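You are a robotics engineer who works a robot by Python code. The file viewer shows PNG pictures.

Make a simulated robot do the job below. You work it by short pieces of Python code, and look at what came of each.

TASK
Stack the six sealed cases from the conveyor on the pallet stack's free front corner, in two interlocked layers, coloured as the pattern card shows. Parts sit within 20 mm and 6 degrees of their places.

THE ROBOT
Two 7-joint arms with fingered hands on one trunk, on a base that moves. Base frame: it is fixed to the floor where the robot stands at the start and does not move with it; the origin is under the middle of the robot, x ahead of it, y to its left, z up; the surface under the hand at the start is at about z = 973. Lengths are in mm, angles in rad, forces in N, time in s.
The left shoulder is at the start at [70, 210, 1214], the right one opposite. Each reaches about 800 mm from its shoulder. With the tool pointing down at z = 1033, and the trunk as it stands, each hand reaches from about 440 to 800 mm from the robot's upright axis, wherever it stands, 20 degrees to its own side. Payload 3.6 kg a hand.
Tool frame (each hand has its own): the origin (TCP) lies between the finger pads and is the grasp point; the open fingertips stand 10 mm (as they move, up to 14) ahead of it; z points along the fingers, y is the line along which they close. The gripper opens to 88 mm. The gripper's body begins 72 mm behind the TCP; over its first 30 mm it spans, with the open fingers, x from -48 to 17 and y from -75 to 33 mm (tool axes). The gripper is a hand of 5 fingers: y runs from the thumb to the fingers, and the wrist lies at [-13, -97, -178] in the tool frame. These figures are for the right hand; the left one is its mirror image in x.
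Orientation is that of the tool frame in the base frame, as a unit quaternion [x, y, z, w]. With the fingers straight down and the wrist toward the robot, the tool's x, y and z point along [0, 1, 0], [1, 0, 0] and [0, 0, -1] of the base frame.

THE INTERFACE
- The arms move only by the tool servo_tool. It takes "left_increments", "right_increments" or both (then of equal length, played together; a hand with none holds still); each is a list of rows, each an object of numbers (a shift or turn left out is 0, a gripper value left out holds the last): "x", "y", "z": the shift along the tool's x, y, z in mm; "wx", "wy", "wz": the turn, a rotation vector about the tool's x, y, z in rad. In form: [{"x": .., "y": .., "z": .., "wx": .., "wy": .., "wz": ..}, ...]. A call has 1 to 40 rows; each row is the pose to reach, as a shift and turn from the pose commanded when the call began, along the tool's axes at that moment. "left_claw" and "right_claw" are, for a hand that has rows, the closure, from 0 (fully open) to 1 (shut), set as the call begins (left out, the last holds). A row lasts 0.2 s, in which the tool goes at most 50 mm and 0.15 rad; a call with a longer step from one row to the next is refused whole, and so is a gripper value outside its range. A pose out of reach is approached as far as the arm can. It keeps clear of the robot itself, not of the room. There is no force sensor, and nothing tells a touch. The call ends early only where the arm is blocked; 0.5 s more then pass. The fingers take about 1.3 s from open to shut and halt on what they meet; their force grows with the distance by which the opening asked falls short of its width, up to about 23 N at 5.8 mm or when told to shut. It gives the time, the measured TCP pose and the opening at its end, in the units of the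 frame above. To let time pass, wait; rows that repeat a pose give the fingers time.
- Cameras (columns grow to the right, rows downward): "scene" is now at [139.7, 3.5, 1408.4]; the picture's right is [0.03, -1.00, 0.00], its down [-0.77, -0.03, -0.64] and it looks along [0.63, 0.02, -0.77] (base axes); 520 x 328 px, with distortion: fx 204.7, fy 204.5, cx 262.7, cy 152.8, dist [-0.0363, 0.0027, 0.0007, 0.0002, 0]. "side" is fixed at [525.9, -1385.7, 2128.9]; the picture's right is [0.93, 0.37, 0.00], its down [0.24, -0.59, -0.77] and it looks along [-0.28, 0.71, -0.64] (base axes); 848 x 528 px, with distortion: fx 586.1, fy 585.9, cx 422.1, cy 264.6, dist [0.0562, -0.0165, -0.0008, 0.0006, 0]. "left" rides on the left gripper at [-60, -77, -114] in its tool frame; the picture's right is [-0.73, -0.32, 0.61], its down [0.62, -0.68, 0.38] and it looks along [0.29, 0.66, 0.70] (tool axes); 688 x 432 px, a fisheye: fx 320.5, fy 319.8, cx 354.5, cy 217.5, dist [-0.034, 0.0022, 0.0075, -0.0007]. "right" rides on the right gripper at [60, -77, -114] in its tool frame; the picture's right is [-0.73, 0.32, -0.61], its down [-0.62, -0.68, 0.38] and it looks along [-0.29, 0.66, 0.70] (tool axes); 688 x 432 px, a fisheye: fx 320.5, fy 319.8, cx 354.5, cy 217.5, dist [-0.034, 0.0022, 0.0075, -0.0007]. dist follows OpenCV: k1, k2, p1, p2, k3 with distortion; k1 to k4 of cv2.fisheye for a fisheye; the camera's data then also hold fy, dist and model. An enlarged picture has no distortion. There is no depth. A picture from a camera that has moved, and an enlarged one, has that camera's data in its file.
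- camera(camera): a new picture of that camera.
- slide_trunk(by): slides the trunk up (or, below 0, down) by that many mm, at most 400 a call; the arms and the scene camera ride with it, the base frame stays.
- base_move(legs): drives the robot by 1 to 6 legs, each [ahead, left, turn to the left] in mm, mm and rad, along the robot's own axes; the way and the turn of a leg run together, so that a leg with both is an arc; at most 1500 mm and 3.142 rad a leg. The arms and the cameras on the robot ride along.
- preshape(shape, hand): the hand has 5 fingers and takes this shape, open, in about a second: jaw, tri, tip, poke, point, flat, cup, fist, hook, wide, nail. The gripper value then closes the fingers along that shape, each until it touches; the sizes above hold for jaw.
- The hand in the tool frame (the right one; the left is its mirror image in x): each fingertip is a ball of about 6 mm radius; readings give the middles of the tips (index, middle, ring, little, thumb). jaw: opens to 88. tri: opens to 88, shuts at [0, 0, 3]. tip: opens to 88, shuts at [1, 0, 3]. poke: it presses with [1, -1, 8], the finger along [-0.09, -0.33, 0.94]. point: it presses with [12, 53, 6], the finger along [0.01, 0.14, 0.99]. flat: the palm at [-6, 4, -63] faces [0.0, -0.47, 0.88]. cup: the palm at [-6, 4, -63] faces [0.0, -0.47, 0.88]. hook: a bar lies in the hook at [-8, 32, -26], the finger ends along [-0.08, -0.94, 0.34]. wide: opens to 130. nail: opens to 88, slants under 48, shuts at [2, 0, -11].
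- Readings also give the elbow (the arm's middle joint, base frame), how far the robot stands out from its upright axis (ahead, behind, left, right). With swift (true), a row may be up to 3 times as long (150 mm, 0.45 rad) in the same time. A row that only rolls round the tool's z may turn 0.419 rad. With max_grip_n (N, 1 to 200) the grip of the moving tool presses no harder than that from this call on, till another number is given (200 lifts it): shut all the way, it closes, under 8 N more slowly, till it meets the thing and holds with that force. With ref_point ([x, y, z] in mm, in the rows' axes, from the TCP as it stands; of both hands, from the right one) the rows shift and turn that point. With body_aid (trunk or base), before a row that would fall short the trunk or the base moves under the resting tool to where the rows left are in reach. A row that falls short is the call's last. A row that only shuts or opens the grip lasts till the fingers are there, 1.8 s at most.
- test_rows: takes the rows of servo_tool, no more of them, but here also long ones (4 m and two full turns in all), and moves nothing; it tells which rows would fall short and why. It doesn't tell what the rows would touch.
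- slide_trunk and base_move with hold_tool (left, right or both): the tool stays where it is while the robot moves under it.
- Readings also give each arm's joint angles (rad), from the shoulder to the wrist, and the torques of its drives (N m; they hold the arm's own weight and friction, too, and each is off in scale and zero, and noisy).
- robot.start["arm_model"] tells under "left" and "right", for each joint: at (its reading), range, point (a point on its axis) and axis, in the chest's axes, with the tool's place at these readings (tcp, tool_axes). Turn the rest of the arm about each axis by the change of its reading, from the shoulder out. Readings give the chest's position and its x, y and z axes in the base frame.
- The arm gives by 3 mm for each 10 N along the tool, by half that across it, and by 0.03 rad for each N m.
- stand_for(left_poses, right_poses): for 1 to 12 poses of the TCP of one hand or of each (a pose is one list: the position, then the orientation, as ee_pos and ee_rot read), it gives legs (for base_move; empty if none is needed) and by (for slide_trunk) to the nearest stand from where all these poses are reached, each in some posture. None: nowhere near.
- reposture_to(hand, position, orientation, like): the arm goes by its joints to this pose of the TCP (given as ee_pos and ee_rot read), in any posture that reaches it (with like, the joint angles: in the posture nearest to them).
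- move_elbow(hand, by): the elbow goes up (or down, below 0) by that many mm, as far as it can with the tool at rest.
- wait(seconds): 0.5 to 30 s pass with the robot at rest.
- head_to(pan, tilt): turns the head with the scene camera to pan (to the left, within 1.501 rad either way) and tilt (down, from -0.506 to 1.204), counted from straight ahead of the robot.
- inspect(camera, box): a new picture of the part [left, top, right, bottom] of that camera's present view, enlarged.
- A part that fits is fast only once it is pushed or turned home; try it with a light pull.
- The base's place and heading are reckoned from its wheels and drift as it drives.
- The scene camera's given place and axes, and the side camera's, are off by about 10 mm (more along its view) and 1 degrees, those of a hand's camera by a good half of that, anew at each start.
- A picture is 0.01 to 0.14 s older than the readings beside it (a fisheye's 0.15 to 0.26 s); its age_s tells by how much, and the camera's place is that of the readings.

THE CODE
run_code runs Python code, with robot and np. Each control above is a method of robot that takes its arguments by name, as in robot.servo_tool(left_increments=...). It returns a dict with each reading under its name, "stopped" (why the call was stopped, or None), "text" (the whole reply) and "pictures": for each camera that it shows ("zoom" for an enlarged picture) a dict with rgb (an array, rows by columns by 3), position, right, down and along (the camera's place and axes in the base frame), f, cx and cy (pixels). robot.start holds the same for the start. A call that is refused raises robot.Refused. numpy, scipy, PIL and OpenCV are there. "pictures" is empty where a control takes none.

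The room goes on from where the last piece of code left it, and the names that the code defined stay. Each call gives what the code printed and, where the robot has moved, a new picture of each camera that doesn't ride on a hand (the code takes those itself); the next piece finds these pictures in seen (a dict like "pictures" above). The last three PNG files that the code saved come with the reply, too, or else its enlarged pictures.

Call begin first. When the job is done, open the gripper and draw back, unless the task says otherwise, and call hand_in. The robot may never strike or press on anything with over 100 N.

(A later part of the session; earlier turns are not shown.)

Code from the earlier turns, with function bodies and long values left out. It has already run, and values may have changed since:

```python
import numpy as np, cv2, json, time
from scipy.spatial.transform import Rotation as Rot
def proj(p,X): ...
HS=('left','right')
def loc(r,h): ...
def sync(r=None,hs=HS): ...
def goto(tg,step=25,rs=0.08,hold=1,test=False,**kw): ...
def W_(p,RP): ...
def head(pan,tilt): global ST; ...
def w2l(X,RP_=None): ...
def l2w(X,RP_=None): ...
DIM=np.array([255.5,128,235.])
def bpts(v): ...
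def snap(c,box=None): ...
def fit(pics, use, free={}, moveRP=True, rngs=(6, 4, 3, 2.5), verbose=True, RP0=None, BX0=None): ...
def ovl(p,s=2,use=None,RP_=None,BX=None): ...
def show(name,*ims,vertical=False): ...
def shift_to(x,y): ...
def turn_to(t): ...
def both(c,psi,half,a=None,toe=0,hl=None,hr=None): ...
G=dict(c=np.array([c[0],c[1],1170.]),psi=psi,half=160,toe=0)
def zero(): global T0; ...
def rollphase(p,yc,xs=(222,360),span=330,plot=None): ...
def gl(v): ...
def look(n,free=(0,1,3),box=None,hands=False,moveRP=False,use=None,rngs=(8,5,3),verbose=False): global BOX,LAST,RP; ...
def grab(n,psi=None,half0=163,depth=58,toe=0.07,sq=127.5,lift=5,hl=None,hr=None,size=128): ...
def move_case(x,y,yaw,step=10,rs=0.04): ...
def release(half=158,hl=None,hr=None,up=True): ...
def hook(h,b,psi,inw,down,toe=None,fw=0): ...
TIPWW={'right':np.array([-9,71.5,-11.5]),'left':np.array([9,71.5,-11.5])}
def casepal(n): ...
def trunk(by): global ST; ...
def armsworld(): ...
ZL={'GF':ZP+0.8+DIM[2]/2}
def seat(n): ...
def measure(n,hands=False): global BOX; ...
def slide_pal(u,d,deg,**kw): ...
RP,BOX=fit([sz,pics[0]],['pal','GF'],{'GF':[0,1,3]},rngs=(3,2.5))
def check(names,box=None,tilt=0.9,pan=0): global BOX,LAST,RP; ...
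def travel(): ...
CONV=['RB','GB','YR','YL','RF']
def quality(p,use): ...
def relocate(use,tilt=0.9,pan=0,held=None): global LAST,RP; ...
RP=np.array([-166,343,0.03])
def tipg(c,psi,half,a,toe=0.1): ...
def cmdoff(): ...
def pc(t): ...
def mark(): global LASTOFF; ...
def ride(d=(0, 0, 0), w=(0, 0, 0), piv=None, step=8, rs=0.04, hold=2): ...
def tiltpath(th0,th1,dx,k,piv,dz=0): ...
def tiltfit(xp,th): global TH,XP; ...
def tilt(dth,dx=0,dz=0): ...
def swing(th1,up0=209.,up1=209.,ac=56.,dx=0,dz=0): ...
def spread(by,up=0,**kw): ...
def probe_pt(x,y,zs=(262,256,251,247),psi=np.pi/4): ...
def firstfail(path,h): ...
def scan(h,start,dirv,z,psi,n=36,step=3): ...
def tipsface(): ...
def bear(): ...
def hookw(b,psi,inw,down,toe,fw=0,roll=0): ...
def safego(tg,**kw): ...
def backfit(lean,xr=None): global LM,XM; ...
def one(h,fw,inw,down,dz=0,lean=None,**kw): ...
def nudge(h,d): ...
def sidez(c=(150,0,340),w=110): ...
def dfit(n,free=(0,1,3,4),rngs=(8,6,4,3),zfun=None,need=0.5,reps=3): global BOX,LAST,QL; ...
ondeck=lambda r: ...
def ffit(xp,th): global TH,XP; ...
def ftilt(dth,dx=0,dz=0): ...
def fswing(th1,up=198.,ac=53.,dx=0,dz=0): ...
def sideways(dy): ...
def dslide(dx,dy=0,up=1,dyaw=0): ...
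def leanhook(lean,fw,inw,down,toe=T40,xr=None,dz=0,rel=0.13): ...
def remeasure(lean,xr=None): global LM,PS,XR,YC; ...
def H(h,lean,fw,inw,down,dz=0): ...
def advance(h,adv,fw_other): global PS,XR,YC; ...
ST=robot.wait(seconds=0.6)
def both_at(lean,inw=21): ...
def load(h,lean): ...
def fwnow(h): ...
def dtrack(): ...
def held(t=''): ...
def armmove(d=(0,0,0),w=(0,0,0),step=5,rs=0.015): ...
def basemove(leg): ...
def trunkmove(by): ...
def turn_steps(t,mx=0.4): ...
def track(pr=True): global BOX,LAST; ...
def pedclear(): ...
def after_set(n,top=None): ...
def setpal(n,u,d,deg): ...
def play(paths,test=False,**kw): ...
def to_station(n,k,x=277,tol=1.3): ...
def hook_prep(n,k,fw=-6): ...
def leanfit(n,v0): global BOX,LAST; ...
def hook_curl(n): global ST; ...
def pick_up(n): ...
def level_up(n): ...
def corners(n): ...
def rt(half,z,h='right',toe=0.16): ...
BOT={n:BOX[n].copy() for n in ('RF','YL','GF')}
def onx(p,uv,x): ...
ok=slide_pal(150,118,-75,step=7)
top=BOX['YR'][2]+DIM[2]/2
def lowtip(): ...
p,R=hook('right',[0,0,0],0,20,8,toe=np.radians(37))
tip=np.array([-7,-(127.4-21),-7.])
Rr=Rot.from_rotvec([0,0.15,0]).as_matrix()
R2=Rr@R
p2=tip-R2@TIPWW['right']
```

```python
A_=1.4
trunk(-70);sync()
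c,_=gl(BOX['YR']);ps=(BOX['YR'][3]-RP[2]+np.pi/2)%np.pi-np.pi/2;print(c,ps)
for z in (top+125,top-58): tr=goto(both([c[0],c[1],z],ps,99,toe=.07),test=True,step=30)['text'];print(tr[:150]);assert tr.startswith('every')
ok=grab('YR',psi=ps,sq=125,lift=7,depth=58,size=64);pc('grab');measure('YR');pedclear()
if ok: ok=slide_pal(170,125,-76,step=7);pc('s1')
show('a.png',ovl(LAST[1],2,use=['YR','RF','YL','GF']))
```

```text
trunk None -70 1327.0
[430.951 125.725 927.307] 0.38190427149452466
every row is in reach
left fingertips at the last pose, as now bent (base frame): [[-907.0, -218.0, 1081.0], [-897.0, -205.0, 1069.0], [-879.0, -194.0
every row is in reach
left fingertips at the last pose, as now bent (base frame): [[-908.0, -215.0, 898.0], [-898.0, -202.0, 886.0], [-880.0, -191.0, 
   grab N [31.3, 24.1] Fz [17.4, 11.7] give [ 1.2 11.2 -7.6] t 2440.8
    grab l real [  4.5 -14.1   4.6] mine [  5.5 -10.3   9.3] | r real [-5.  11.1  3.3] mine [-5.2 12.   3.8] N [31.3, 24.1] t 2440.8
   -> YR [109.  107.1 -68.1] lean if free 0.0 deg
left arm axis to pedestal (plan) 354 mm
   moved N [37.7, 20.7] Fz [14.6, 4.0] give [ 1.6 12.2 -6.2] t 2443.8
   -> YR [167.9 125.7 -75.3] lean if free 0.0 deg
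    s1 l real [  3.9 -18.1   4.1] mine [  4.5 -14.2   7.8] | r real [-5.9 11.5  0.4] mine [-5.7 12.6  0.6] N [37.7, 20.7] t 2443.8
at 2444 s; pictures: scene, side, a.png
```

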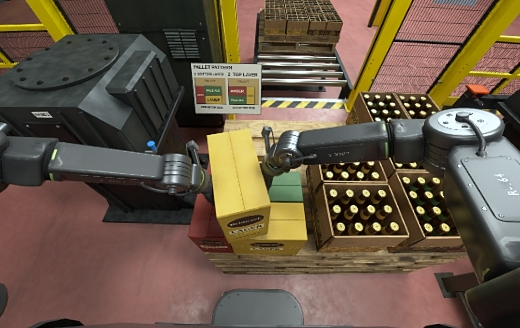

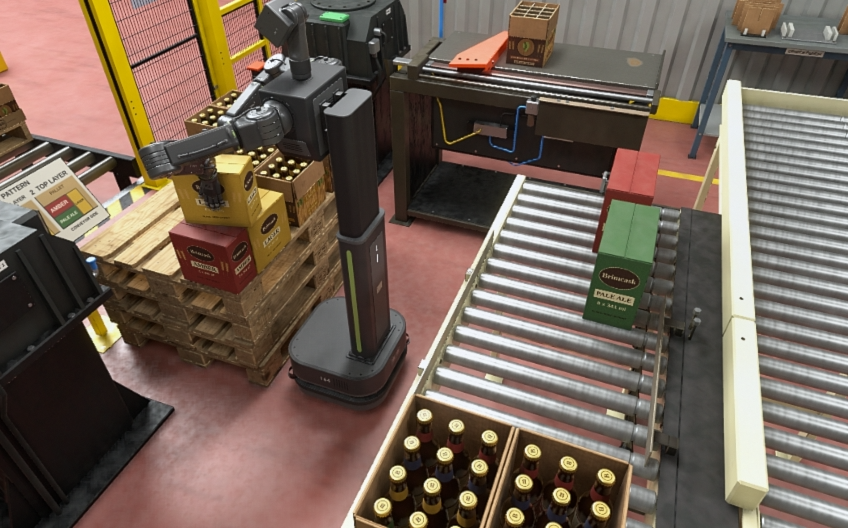

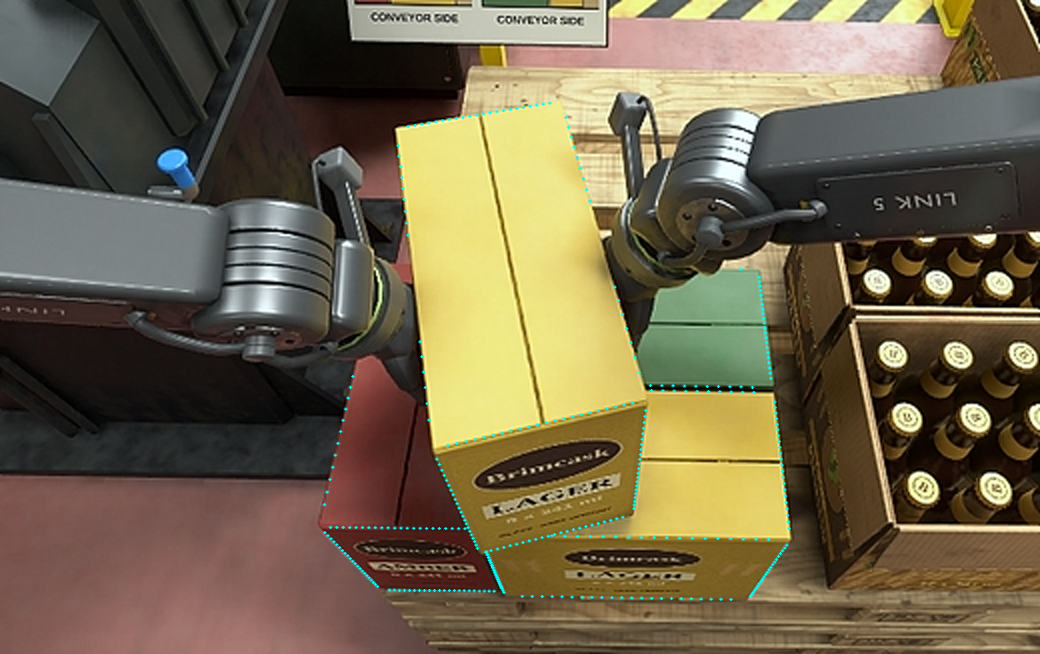

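```python
ok=slide_pal(250,142,-89,step=7);pc('s2')
if ok: ok=slide_pal(315,150,-90,step=7);pc('s3')
check(['YR','RF','YL'])
```

```text
moved N [38.3, 18.0] Fz [16.5, 0.3] give [ 1.7 11.3 -4.3] t 2447.2
   -> YR [250.3 142.4 -89. ] lean if free 0.0 deg
    s2 l real [ -0.2 -20.5   2.8] mine [  0.6 -16.2   5. ] | r real [-2.1 10.5 -1.1] mine [-2.5 11.1 -1.2] N [38.3, 18.0] t 2447.2
   moved N [39.3, 19.5] Fz [13.6, -0.2] give [ 2.1 11.7 -3.4] t 2450.2
   -> YR [317.  149.3  89. ] lean if free -0.1 deg
    s3 l real [ -0.6 -18.5   1.8] mine [  0.4 -14.1   2.7] | r real [-2.1 13.1 -0.4] mine [-2.5 13.8 -0.4] N [39.3, 19.5] t 2450.2
YR [328.3 149.4  89.9]
RF [ 80.2 128.3 -88.6]
YL [277.5  62.8   1.2]
at 2451 s; pictures: scene, side, a.png
```

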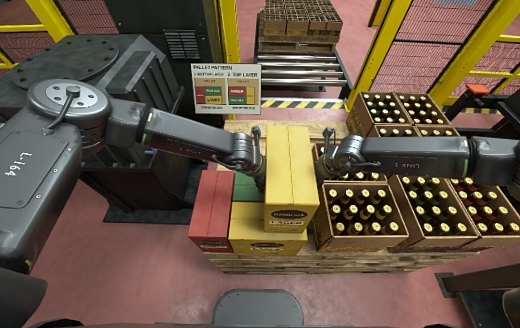

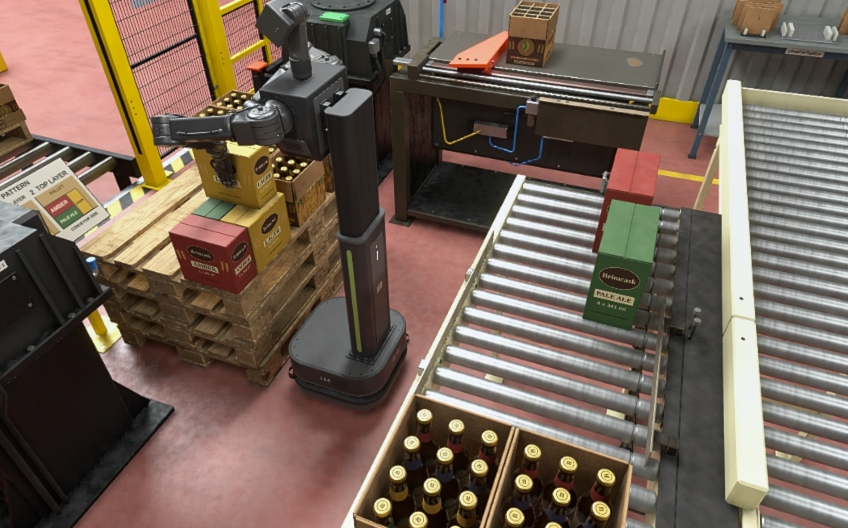

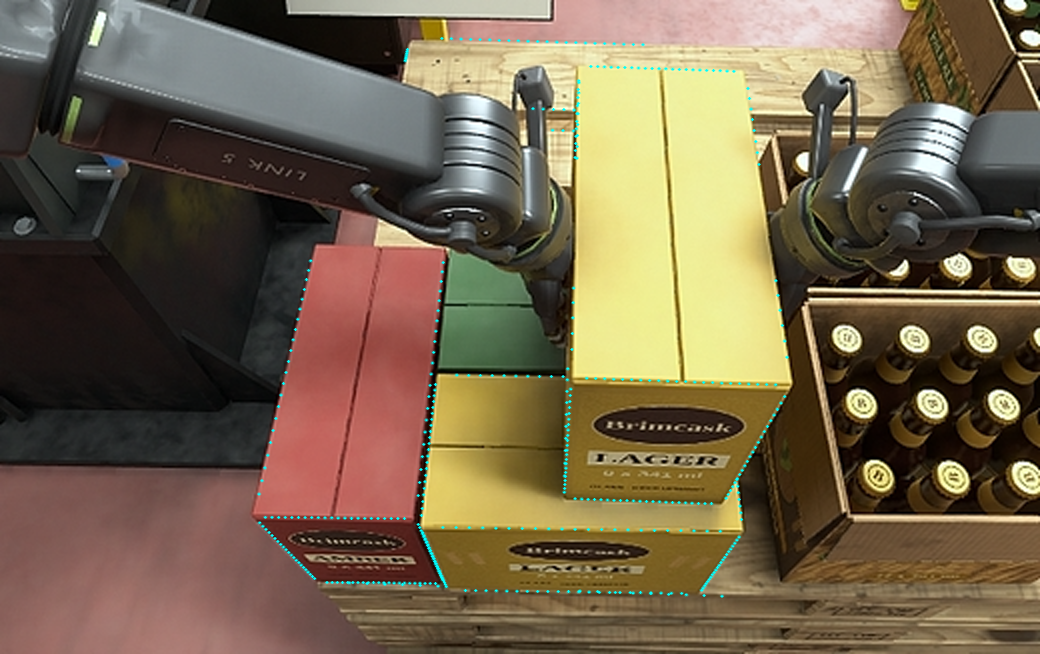

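```python
v=BOX['YR'];loc_c=w2l(v[:3]);loc_y=v[3]-RP[2]
RP=np.array([-440.6,154.5,-3.136]);BOX['YR']=np.r_[l2w(loc_c),loc_y+RP[2],0,0]
for n in BOT: BOX[n]=BOT[n].copy()
def checkrel(free,fixed=('RF','YL','GF'),pal=True,tilt=0.9,pan=0):
    # robot pose from the (known) fixed cases and the pallet, then the free cases
    global RP,BOX,LAST
    head(pan,tilt);s=snap('scene');names=list(free)+list(fixed)
    uv=proj(W_(s,RP),np.vstack([bpts(BOX[n]) for n in names]));lo=np.maximum(uv.min(0)-20,0);hi=np.minimum(uv.max(0)+20,[520,328])
    sz=snap('scene',[int(lo[0]),int(lo[1]),int(hi[0]),int(hi[1])]);use=(['pal'] if pal else [])+names
    for n in free: seat(n)
    RP,BOX=fit([s],use,{n:[0,1,3] for n in free},rngs=(4,3),verbose=False)
    RP,BOX=fit([sz,s],use,{n:[0,1,3] for n in free},rngs=(4,3,2.5),verbose=False);LAST=[s,sz]
    for n in free: print(n,casepal(n)[[0,1,3]])
    print('RP',RP.round(3),'quality %.2f'%quality(sz,use));show('a.png',ovl(sz,2,use=use))
checkrel(['YR'])
```

```text
YR [314.7 149.5  88.7]
RP [-441.587  153.701   -3.134] quality 0.86
at 2452 s; pictures: scene, side, a.png
```

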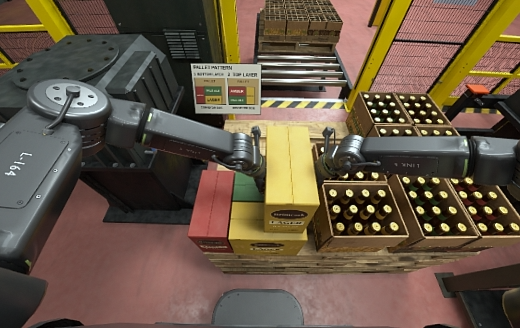

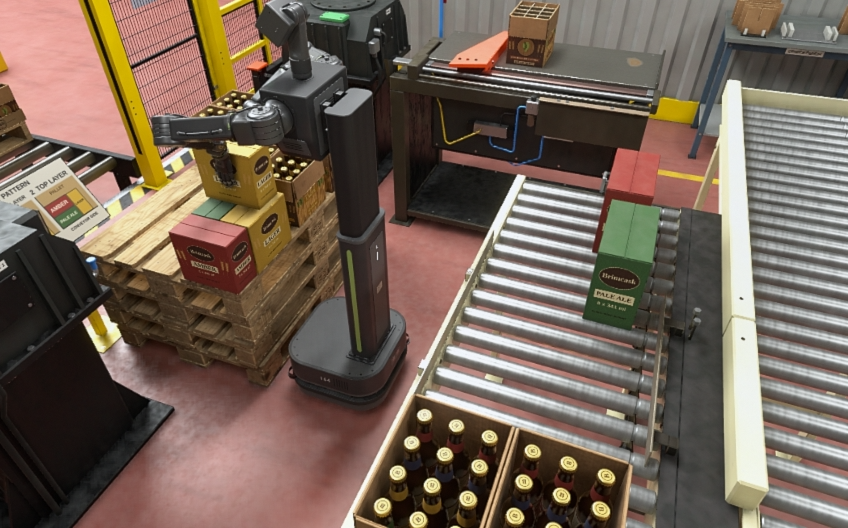

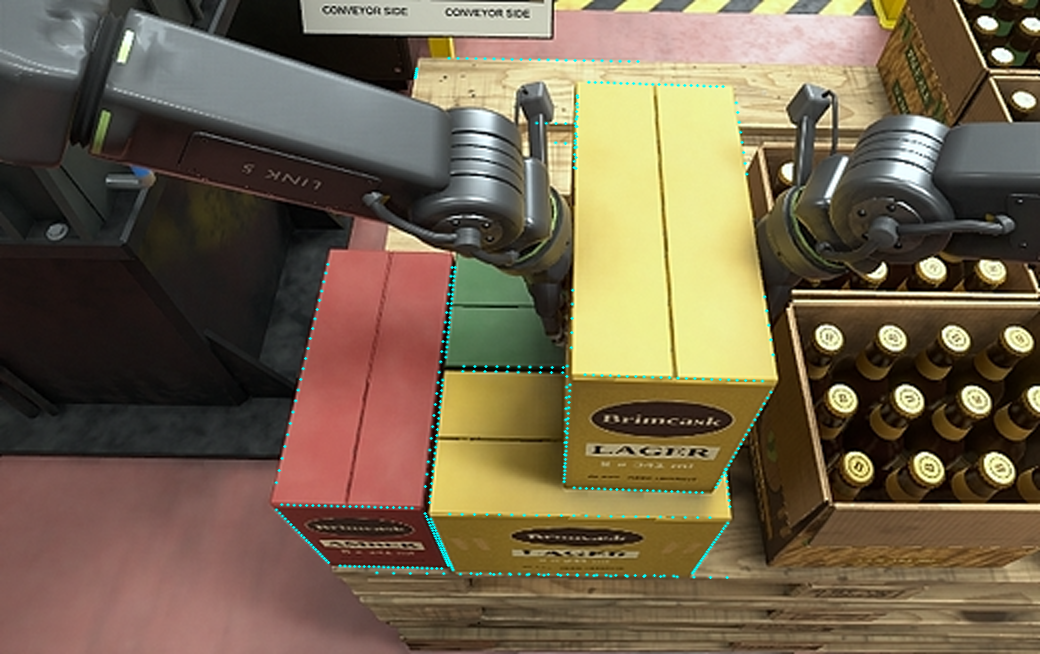

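```python
ok=slide_pal(326.3,150,-89.9,step=5);checkrel(['YR'])
release(half=152,up=False);sync();trunk(65);sync()
safego(both([G['c'][0],G['c'][1],top+145],G['psi'],100,toe=.07),step=20,rs=0.08);sync();A_=1.5
travel();print(lowtip())
checkrel(['YR'])
```

```text
moved N [40.5, 17.5] Fz [12.6, -0.7] give [ 1.7 12.5 -3.4] t 2453.8
   -> YR [322.8 149.4  89.7] lean if free 0.1 deg
YR [322.8 149.8  89.8]
RP [-441.822  154.092   -3.133] quality 0.85
trunk None 65 1388.2
trunk None 11.0 1401.0
[np.float64(1253.0), np.float64(1252.0)]
YR [322.9 149.2  89.7]
RP [-441.532  153.027   -3.135] quality 0.87
at 2470 s; pictures: scene, side, a.png
```

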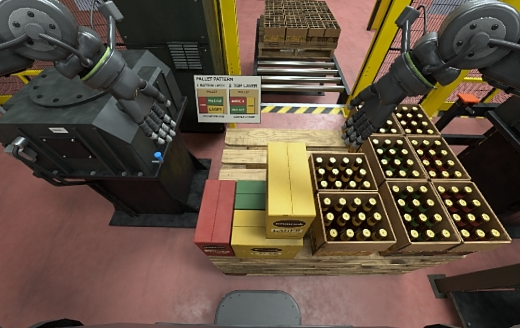

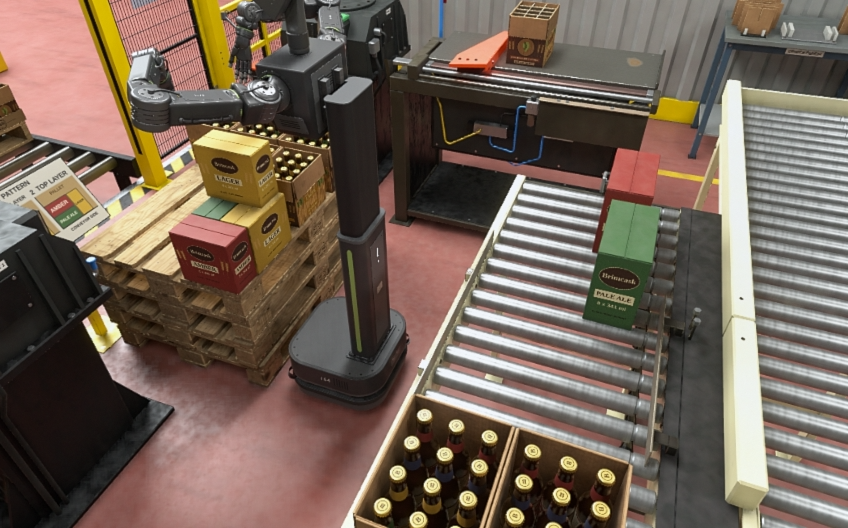

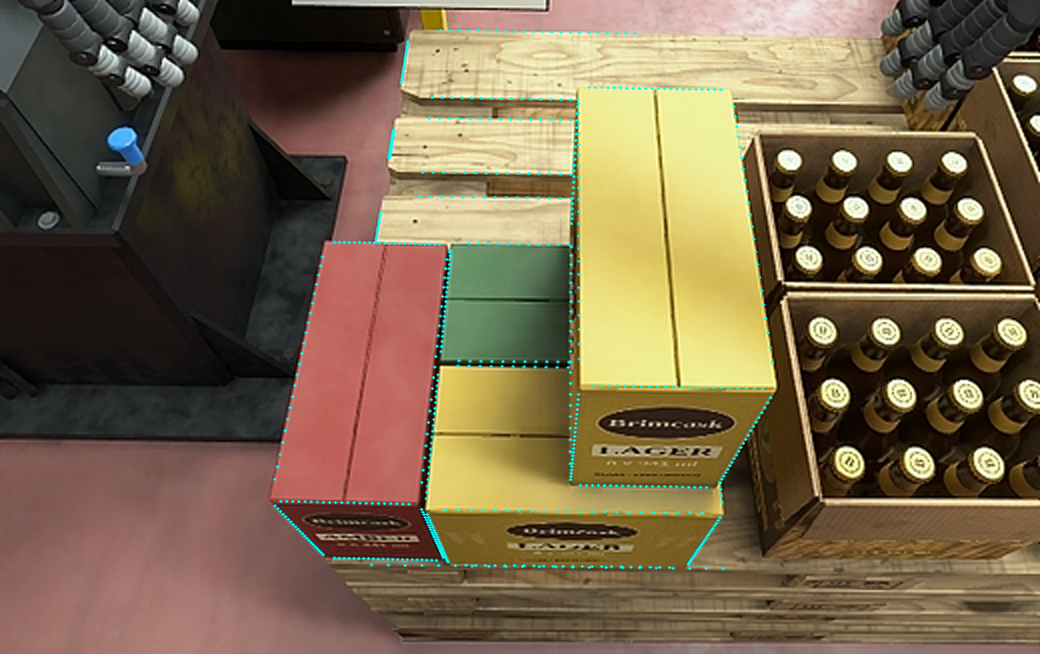

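```python
TOP={'YR':BOX['YR'].copy()}
shift_to(-310,120);turn_to(0);sync();relocate(CONV)
shift_to(-150,200);sync();relocate(CONV);print(look('RB'),look('GB'))
c,ps=gl(BOX['RB']);top=BOX['RB'][2]+DIM[2]/2;print(c,ps)
for a in (1.5,1.4,1.3,1.2):
    print(a,[goto(both([c[0],c[1],z],ps,163,a=a,toe=.07,hr=141),test=True,step=30)['text'][:60] for z in (top+122,top-44)])
show('b.png',ovl(LAST[0],2,use=CONV))
```

```text
drive None odo step [-127.5   27.6] 0.005 RP [-313.845  126.178   -3.13 ]
drive None odo step [5.1 1.1] 3.202 RP [-318.953  124.976    0.072]
located [-321.541  134.134   -0.013] was [-318.953  124.976    0.072] quality 0.69
drive None odo step [173.3  67.2] 0.004 RP [-147.376  199.047   -0.009]
located [-146.468  207.361   -0.01 ] was [-147.376  199.047   -0.009] quality 0.66
[ 541.795  283.973 1097.779    1.569    0.       0.   ] [ 563.265  -22.152 1097.779    1.552    0.       0.   ]
[ 687.433   83.727 1097.779] 0.008985448599574397
1.5 ['left hand would fall short: row 10, 11 (row 10: joint 6 at i', 'left hand would fall short: row 12, 13 (row 12: joint 6 at i']
1.4 ['every row is in reach\nleft fingertips at the last pose, as n', 'every row is in reach\nleft fingertips at the last pose, as n']
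1.3 ['every row is in reach\nleft fingertips at the last pose, as n', 'every row is in reach\nleft fingertips at the last pose, as n']
1.2 ['every row is in reach\nleft fingertips at the last pose, as n', 'every row is in reach\nleft fingertips at the last pose, as n']
at 2486 s; pictures: scene, side, b.png
```

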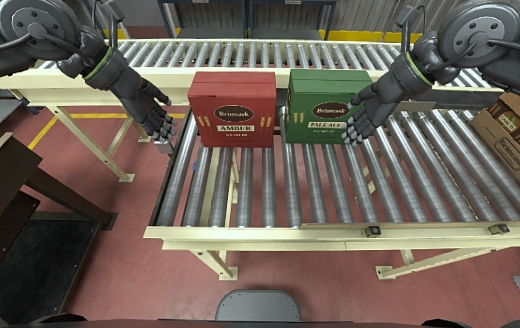

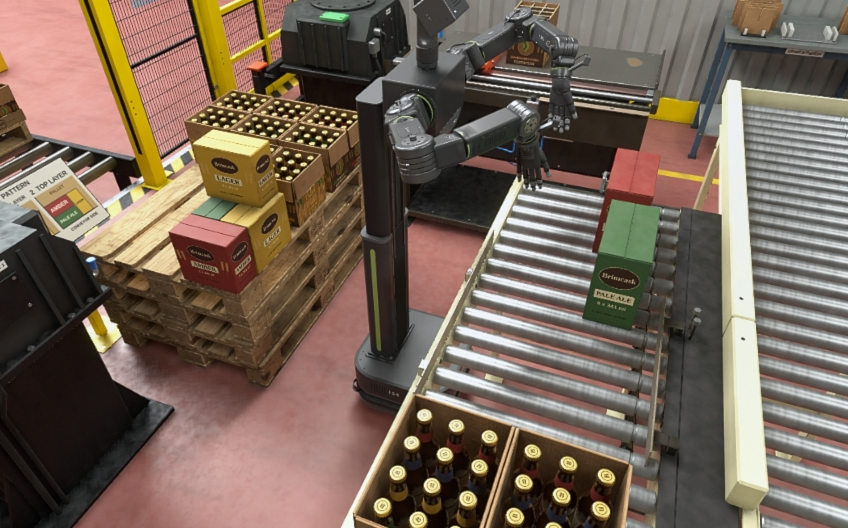

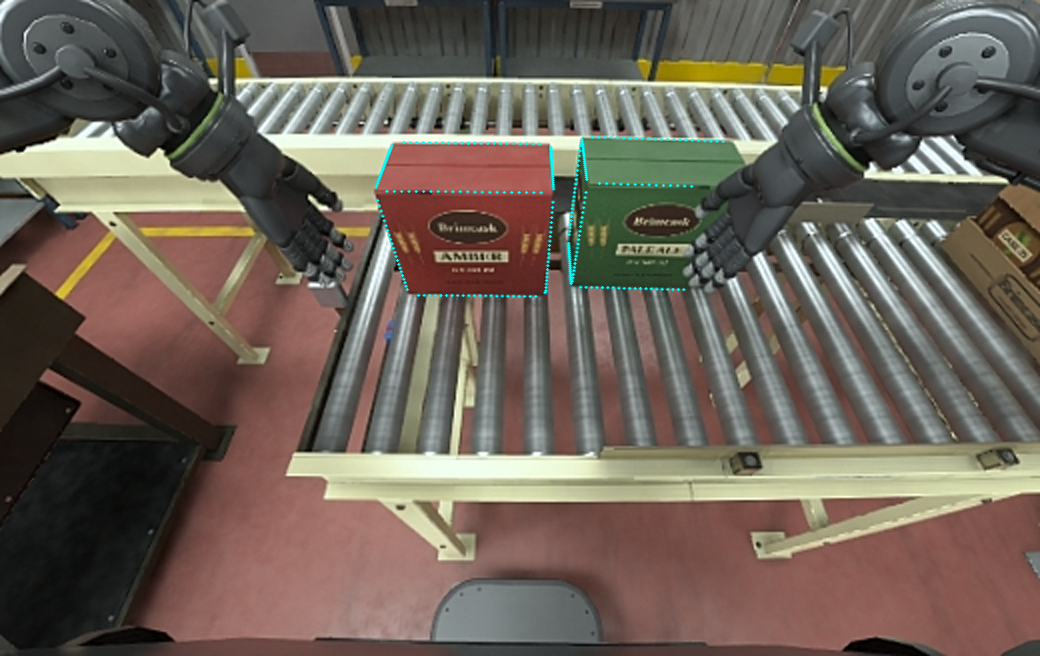

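```python
safego(both([400,0,1348],0,290,a=1.4,toe=0.05),step=25,rs=0.08);sync()
s=snap('scene');sz=snap('scene',[175,55,385,165]);sd=snap('side',[560,130,700,340])
_,BOX=fit([s,sz],CONV,{n:[0,1,3] for n in CONV},moveRP=False,verbose=True,rngs=(5,4,3,2.5))
print(BOX['RB'].round(3),BOX['GB'].round(3),rollphase(s,200))
show('a.png',ovl(sz,2,use=CONV));show('b.png',ovl(sd,1,use=CONV))
```

```text
fit n=437 med=0.26 inl=0.88 RP [-146.468  207.361   -0.01 ] {'RB': [541.788, 283.954, 1097.779, 1.569, 0.0, 0.0], 'GB': [563.287, -23.0, 1097.779, 1.562, 0.0, 0.0]}
[ 541.788  283.954 1097.779    1.569    0.       0.   ] [ 563.287  -23.    1097.779    1.562    0.       0.   ] [(205, 7.5, 28), (125, 7.8, 28), (46, 8.1, 28), (-33, 8.5, 26)]
at 2488 s; pictures: scene, side, a.png, b.png
```

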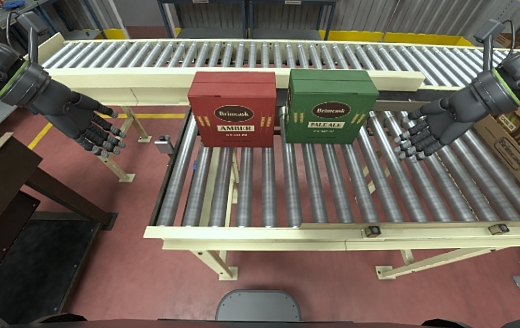

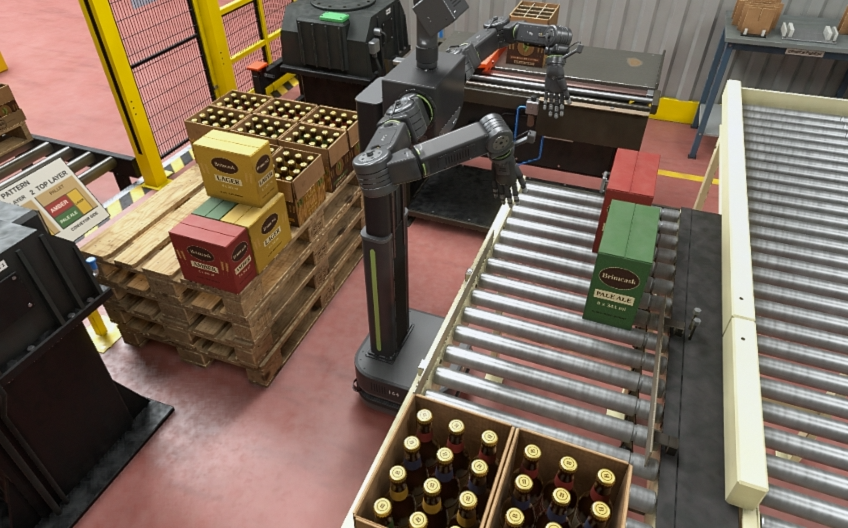

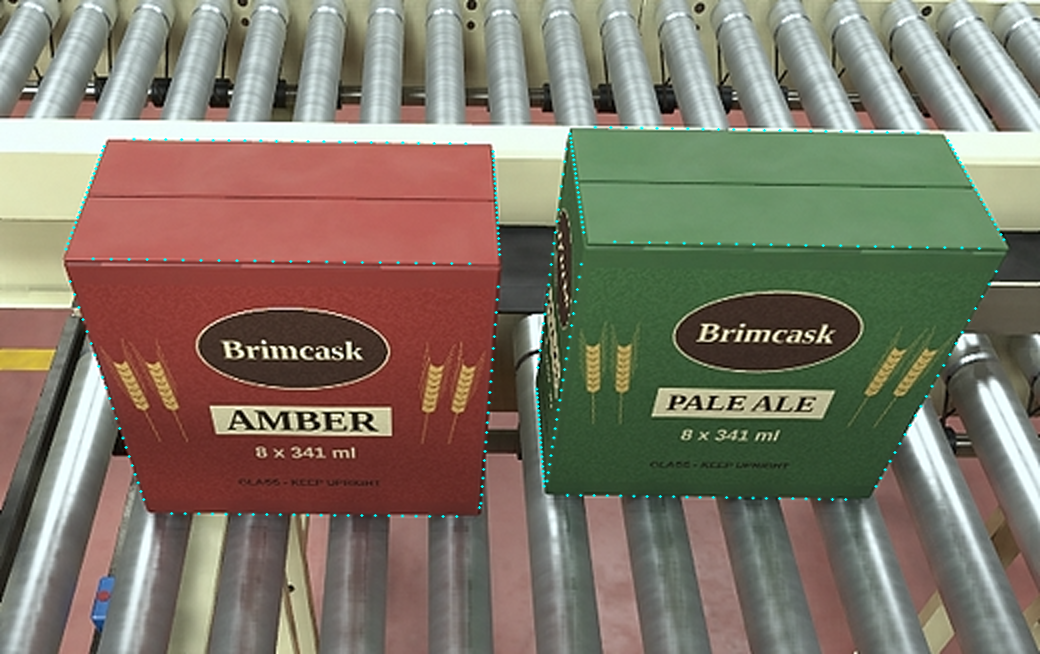

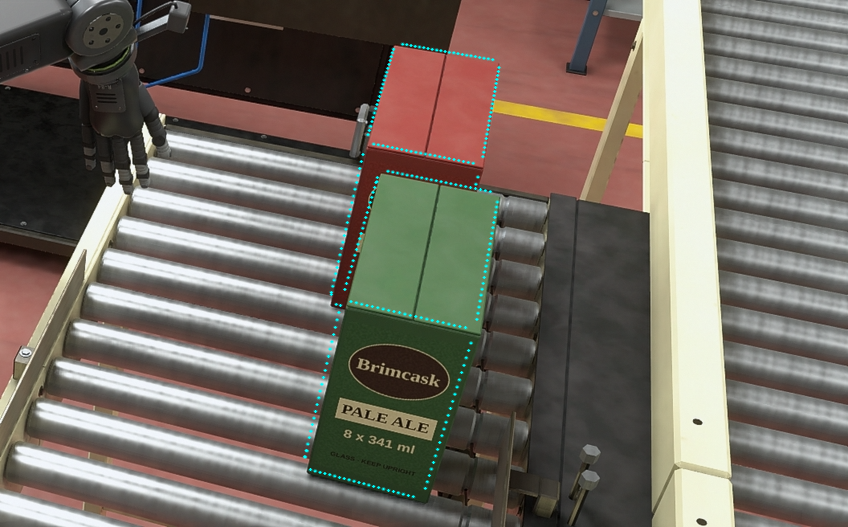

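```python
RP=RP-[0,8,0]
for n in CONV: BOX[n][1]-=8
c,ps=gl(BOX['RB']);G.update(n='RB',psi=ps)
def rt(half,z,h='right',toe=0.16,a=1.35): return {h:tipg([c[0],c[1],z],ps,half,a,toe)[h]}
safego(rt(127.4+6+14,top+40),step=25,rs=0.08)
def tipsw(h): p,R=loc(ST,h);return np.array([l2w(p+R@np.array(t)) for t in ST[h+'_fingertips']]).round()
print(tipsw('right'),BOX['RB'][1]-127.4,BOX['GB'][1]+127.4)
safego(rt(127.4+6+12,top-45),step=12,rs=0.08);zero();pc('down');print(tipsw('right'))
s=snap('scene',[175,55,385,165]);show('a.png',cv2.resize(s['rgb'],None,fx=2,fy=2,interpolation=cv2.INTER_CUBIC))
```

```text
[[ 557.  128. 1267.]
 [ 540.  129. 1254.]
 [ 519.  127. 1258.]
 [ 497.  121. 1273.]
 [ 570.  121. 1310.]] 148.55431531162563 96.39973874676643
    down l real [-0.2 -1.3  0.8] mine [ 0.6 -2.1 -0.2] | r real [ 0.7 -0.3  0.2] mine [ 1.6 -1.2  0.7] N [-0.0, 0.0] t 2495.8
[[ 557.  131. 1181.]
 [ 540.  132. 1168.]
 [ 520.  131. 1173.]
 [ 498.  124. 1188.]
 [ 571.  124. 1225.]]
at 2496 s; pictures: scene, side, a.png
```

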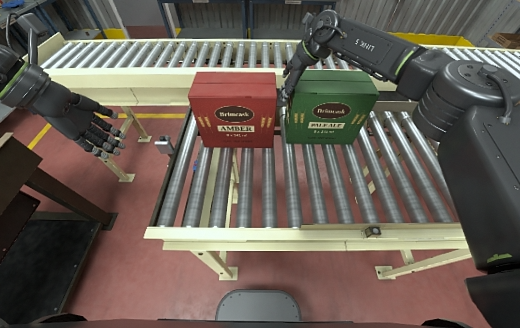

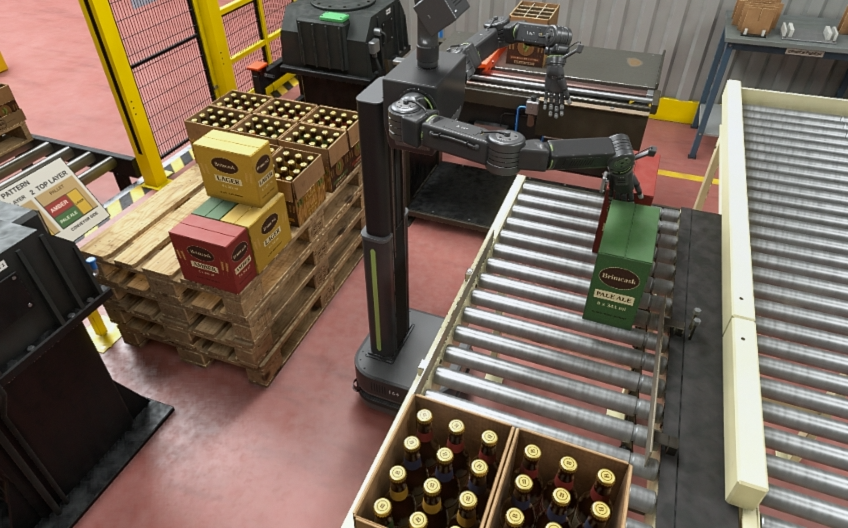

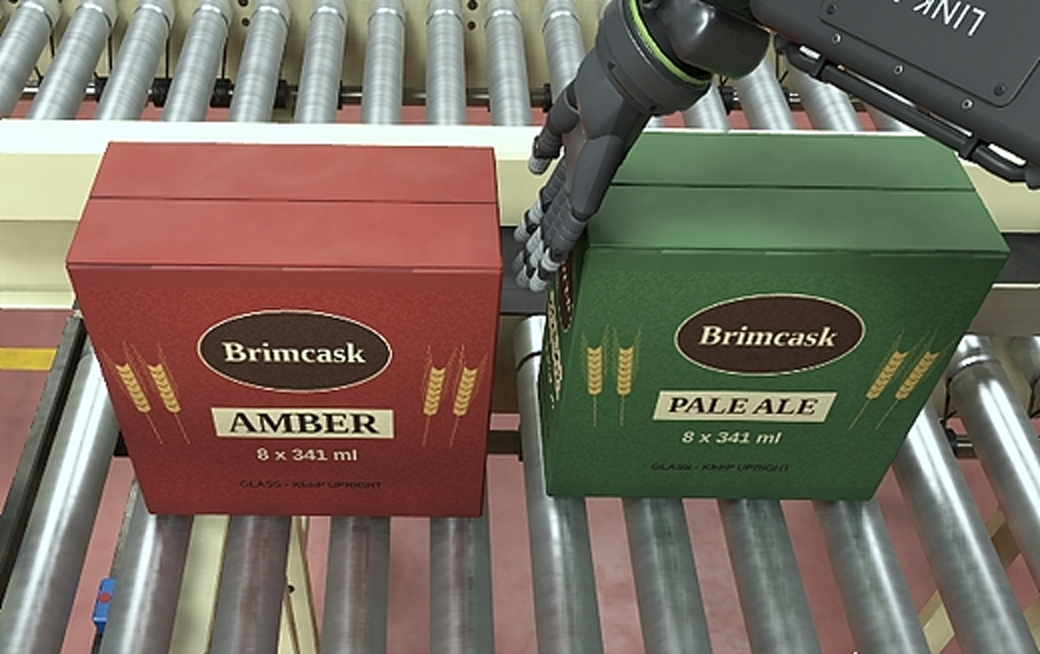

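```python
hf_=127.4+6-8;y0=BOX['RB'][1]
for i in range(6):
    hf_-=9
    safego(rt(hf_,top-45),step=3);o=pc('push')
    BOX['RB'][1]=min(BOX['RB'][1]+7,y0+127.4+6-hf_-10) if i else y0+3
    look('RB',free=(0,1,3,5));print(hf_,BOX['RB'].round(3),tipsw('right')[1])
    if abs(BOX['RB'][5])>0.03 or BOX['RB'][1]>y0+25 or abs(o['right'][0][1])>16: break
show('a.png',ovl(LAST[1],2,use=CONV))
```

```text
push l real [0.7 2.1 0.1] mine [ 1.7  1.4 -0.9] | r real [-0.9 12.  -1.5] mine [-0.1 10.6 -0.5] N [-1.2, 11.9] t 2498.8
116.4 [ 541.714  275.97  1097.779    1.564    0.       0.004] [ 542.  145. 1169.]
    push l real [-1.2  2.1  0. ] mine [-0.2  1.5 -1. ] | r real [0.5 8.3 0.2] mine [1.3 7.2 1.3] N [-0.7, 8.2] t 2500.4
107.4 [ 542.038  293.221 1097.779    1.573    0.       0.001] [ 540.  162. 1169.]
    push l real [-0.3  2.3  0.5] mine [ 0.7  1.6 -0.5] | r real [-0.1 11.5 -1.1] mine [ 0.7 10.5  0.1] N [0.8, 14.6] t 2502.2
98.4 [ 541.987  293.384 1097.779    1.572    0.       0.002] [ 541.  164. 1169.]
    push l real [-0.4  0.  -0.4] mine [ 0.5 -0.6 -1.4] | r real [-0.3  6.1  1. ] mine [0.4 5.1 2. ] N [-0.8, 6.7] t 2503.8
89.4 [ 542.294  313.689 1097.779    1.581    0.      -0.007] [ 541.  184. 1168.]
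at 2504 s; pictures: scene, side, a.png
```

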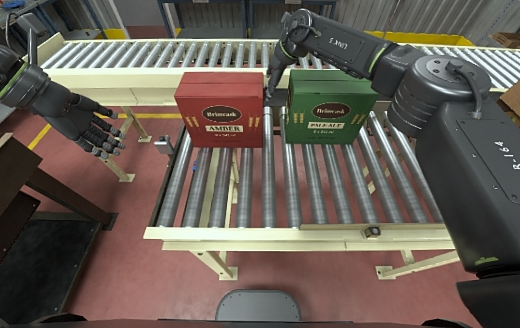

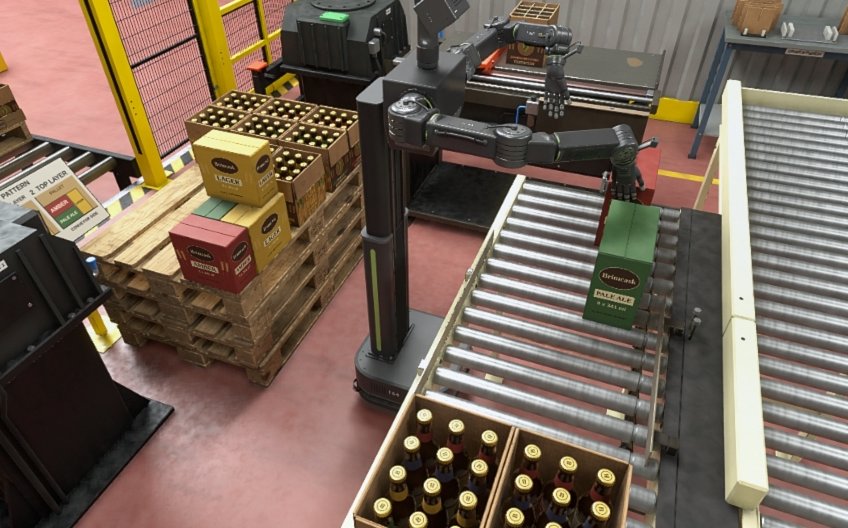

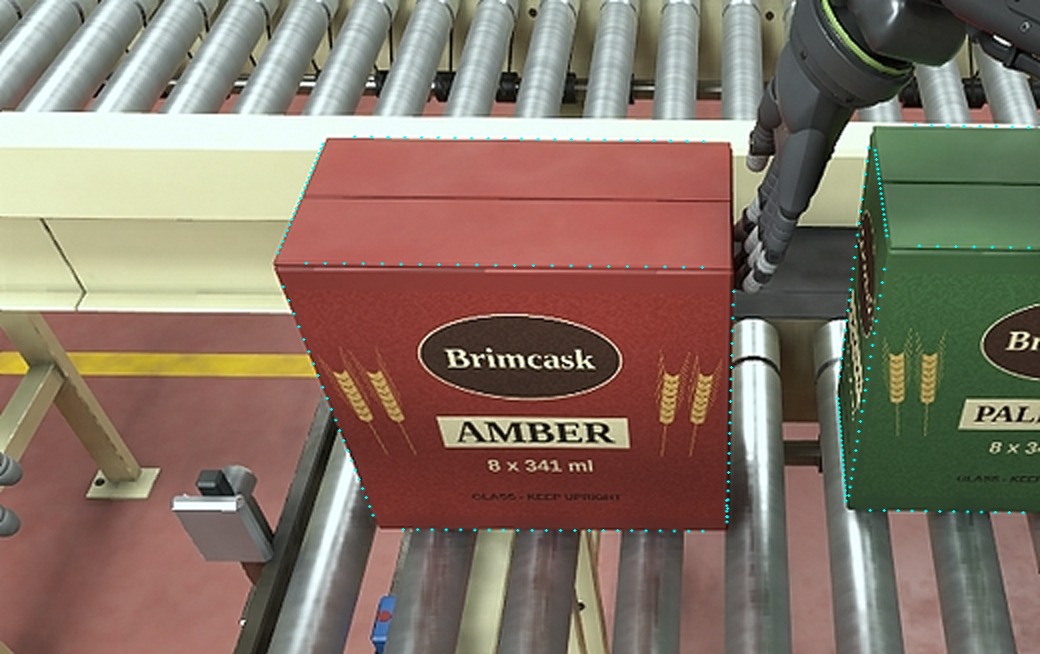

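```python
safego(rt(hf_+25,top-45),step=6);safego(rt(hf_+25,top+45),step=15);sync()
seat('RB') if 'RB' in ZL else None
BOX['RB'][4:]=0;print(look('RB'))
A_=1.3
c,ps=gl(BOX['RB'])
for z in (top+125,top-55): tr=goto(both([c[0],c[1],z],ps,152,toe=.07,hr=143),test=True,step=30)['text'];print(tr[:150]);assert tr.startswith('every')
ok=grab('RB',sq=126,lift=6,depth=54,hl=152,hr=143);pc('grab');print(look('RB'))
if ok: ok=move_case(420,318,1.575);print(look('RB',free=(0,1,3,4)));BOX['RB'][4]=0
if ok: ok=move_case(290,322,1.575);print(look('RB',free=(0,1,3,4)));BOX['RB'][4]=0
print(rollphase(LAST[0],200))
```

```text
[ 541.792  313.338 1097.779    1.574    0.       0.   ]
every row is in reach
left fingertips at the last pose, as now bent (base frame): [[244.0, 767.0, 1258.0], [229.0, 761.0, 1245.0], [210.0, 753.0, 1247
every row is in reach
left fingertips at the last pose, as now bent (base frame): [[243.0, 767.0, 1078.0], [228.0, 761.0, 1065.0], [210.0, 753.0, 1067
   grab N [28.9, 20.2] Fz [11.8, 11.0] give [ 0.9 10.1 -5.6] t 2519.3
    grab l real [  0.  -16.9   3.2] mine [  1.1 -14.5   5. ] | r real [-0.9 10.2  3.8] mine [-0.3  9.   3.4] N [28.9, 20.2] t 2519.3
[ 541.876  313.575 1097.779    1.573    0.       0.   ]
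   moved N [30.8, 27.8] Fz [7.2, 5.0] give [ 2.5 11.5 -3.7] t 2522.9
[ 424.301  314.773 1097.779    1.584   -0.002    0.   ]
   moved N [42.9, 33.9] Fz [0.4, 2.5] give [ 1.9 10.6 -3.6] t 2526.7
[ 289.432  321.651 1097.779    1.571   -0.013    0.   ]
[(284, -5.2, 25), (205, 2.0, 36), (125, -0.2, 28), (46, 0.3, 27), (-33, 0.5, 26)]
at 2527 s; pictures: scene, side, 3600_zoom.png, 3604_zoom.png, 3608_zoom.png
```

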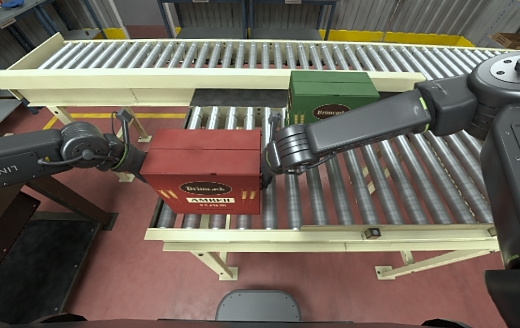

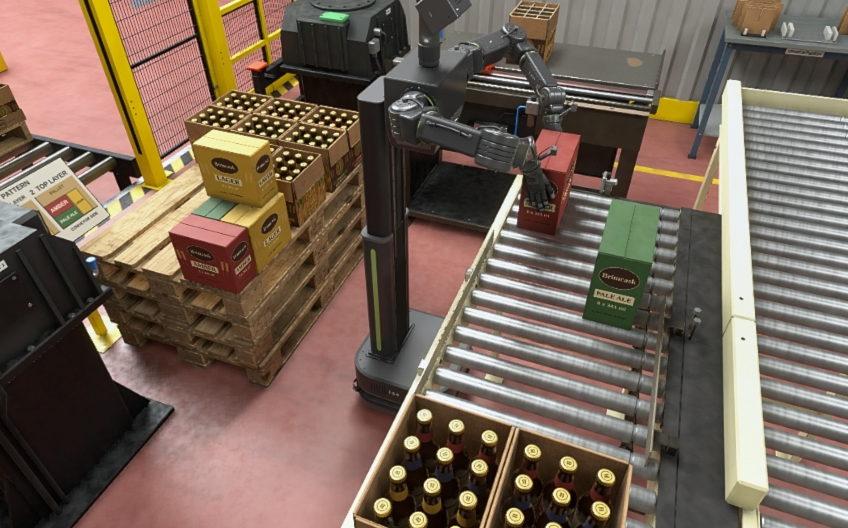

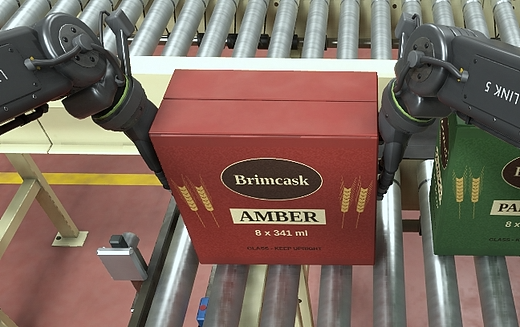

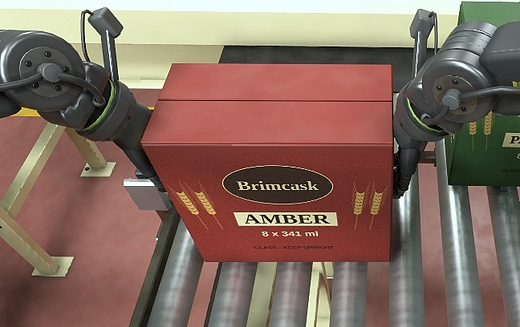

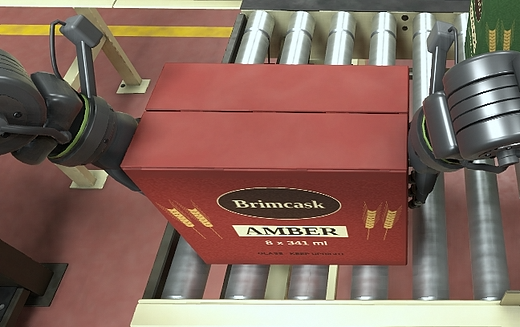

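```python
release(up=False)
safego(both([G['c'][0],G['c'][1],top+130],G['psi'],160,toe=.07),step=22,rs=0.08);sync();A_=1.5
safego(both([440,0,1348],0,190,a=1.4,toe=0.05),step=25,rs=0.08);sync();print(lowtip());assert min(lowtip())>1240
print(look('RB'))
shift_to(-165,320);sync();relocate(CONV);print(look('RB'));print(rollphase(LAST[0],250))
show('a.png',ovl(LAST[0],2,use=CONV))
```

```text
[np.float64(1250.0), np.float64(1255.0)]
[ 290.04   321.515 1097.779    1.57     0.       0.   ]
drive None odo step [-23.6 115.9] 0.001 RP [-168.85   315.542   -0.009]
located [-168.891  313.573   -0.007] was [-168.85   315.542   -0.009] quality 0.87
[ 289.872  321.074 1097.779    1.573    0.       0.   ]
[(284, -0.8, 38), (205, -1.7, 32), (125, -1.0, 27), (46, -1.2, 25), (-33, -1.3, 23)]
at 2541 s; pictures: scene, side, a.png
```

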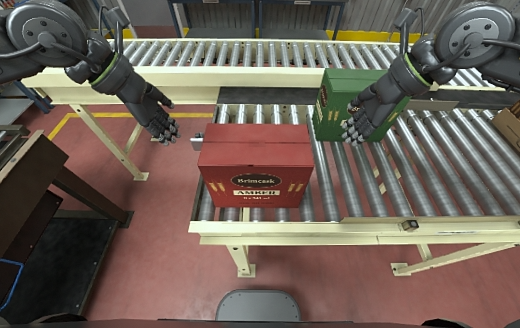

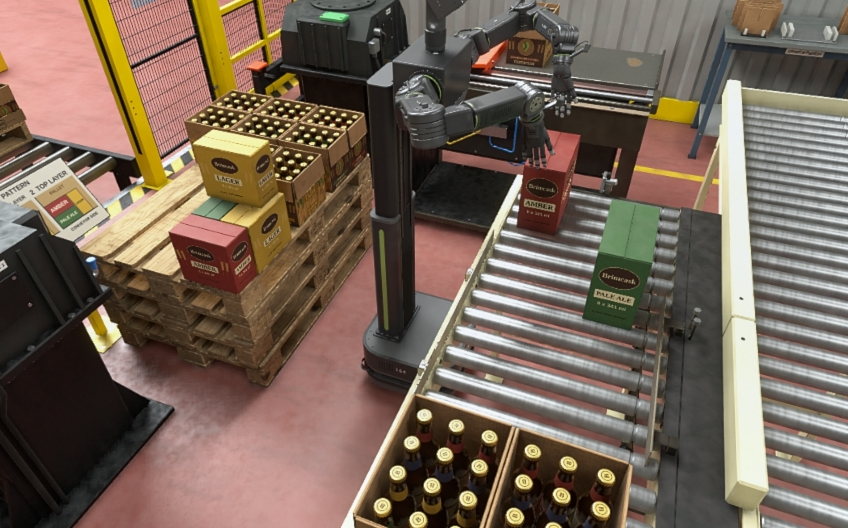

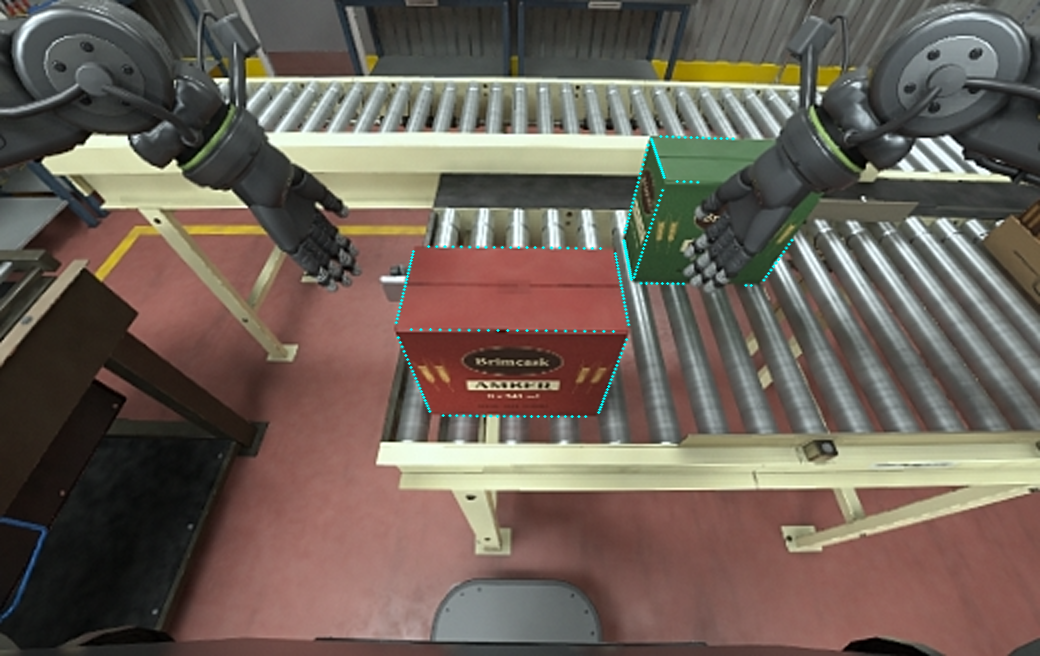

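```python
ok=grab('RB',sq=126,lift=6);print(look('RB'))
move_case(274,322.0,1.575);print(look('RB'))
for i in range(4):
    v=BOX['RB'].copy();dy=322.0-v[1]
    if abs(dy)<1.0: break
    move_case(v[0],v[1]+dy+(np.sign(dy)*1.5 if i==0 else 0),1.575);print(look('RB'))
release(up=False)
safego(both([G['c'][0],G['c'][1],top+130],G['psi'],190,toe=.07),step=22,rs=0.08);sync();print(look('RB'),rollphase(LAST[0],250))
```

```text
grab N [29.9, 26.7] Fz [14.1, 11.5] give [ 1.   9.7 -1.9] t 2549.3
[ 290.18   321.074 1097.779    1.573    0.       0.   ]
   moved N [32.0, 29.6] Fz [11.9, 10.4] give [ 2.2 11.1 -2.1] t 2550.7
[ 277.375  320.722 1097.779    1.572    0.       0.   ]
   moved N [28.6, 32.5] Fz [8.6, 7.2] give [ 2.3 10.9 -2. ] t 2551.9
[ 277.227  320.646 1097.779    1.571    0.       0.   ]
   moved N [26.1, 33.8] Fz [7.1, 6.3] give [ 1.9 11.6 -2.2] t 2553.1
[ 277.296  321.126 1097.779    1.575    0.       0.   ]
[ 277.     321.286 1097.779    1.577    0.       0.   ] [(125, -1.1, 28), (46, -1.4, 26), (-33, -1.2, 23)]
at 2559 s; pictures: scene, side, 3643_zoom.png, 3647_zoom.png, 3654_zoom.png
```

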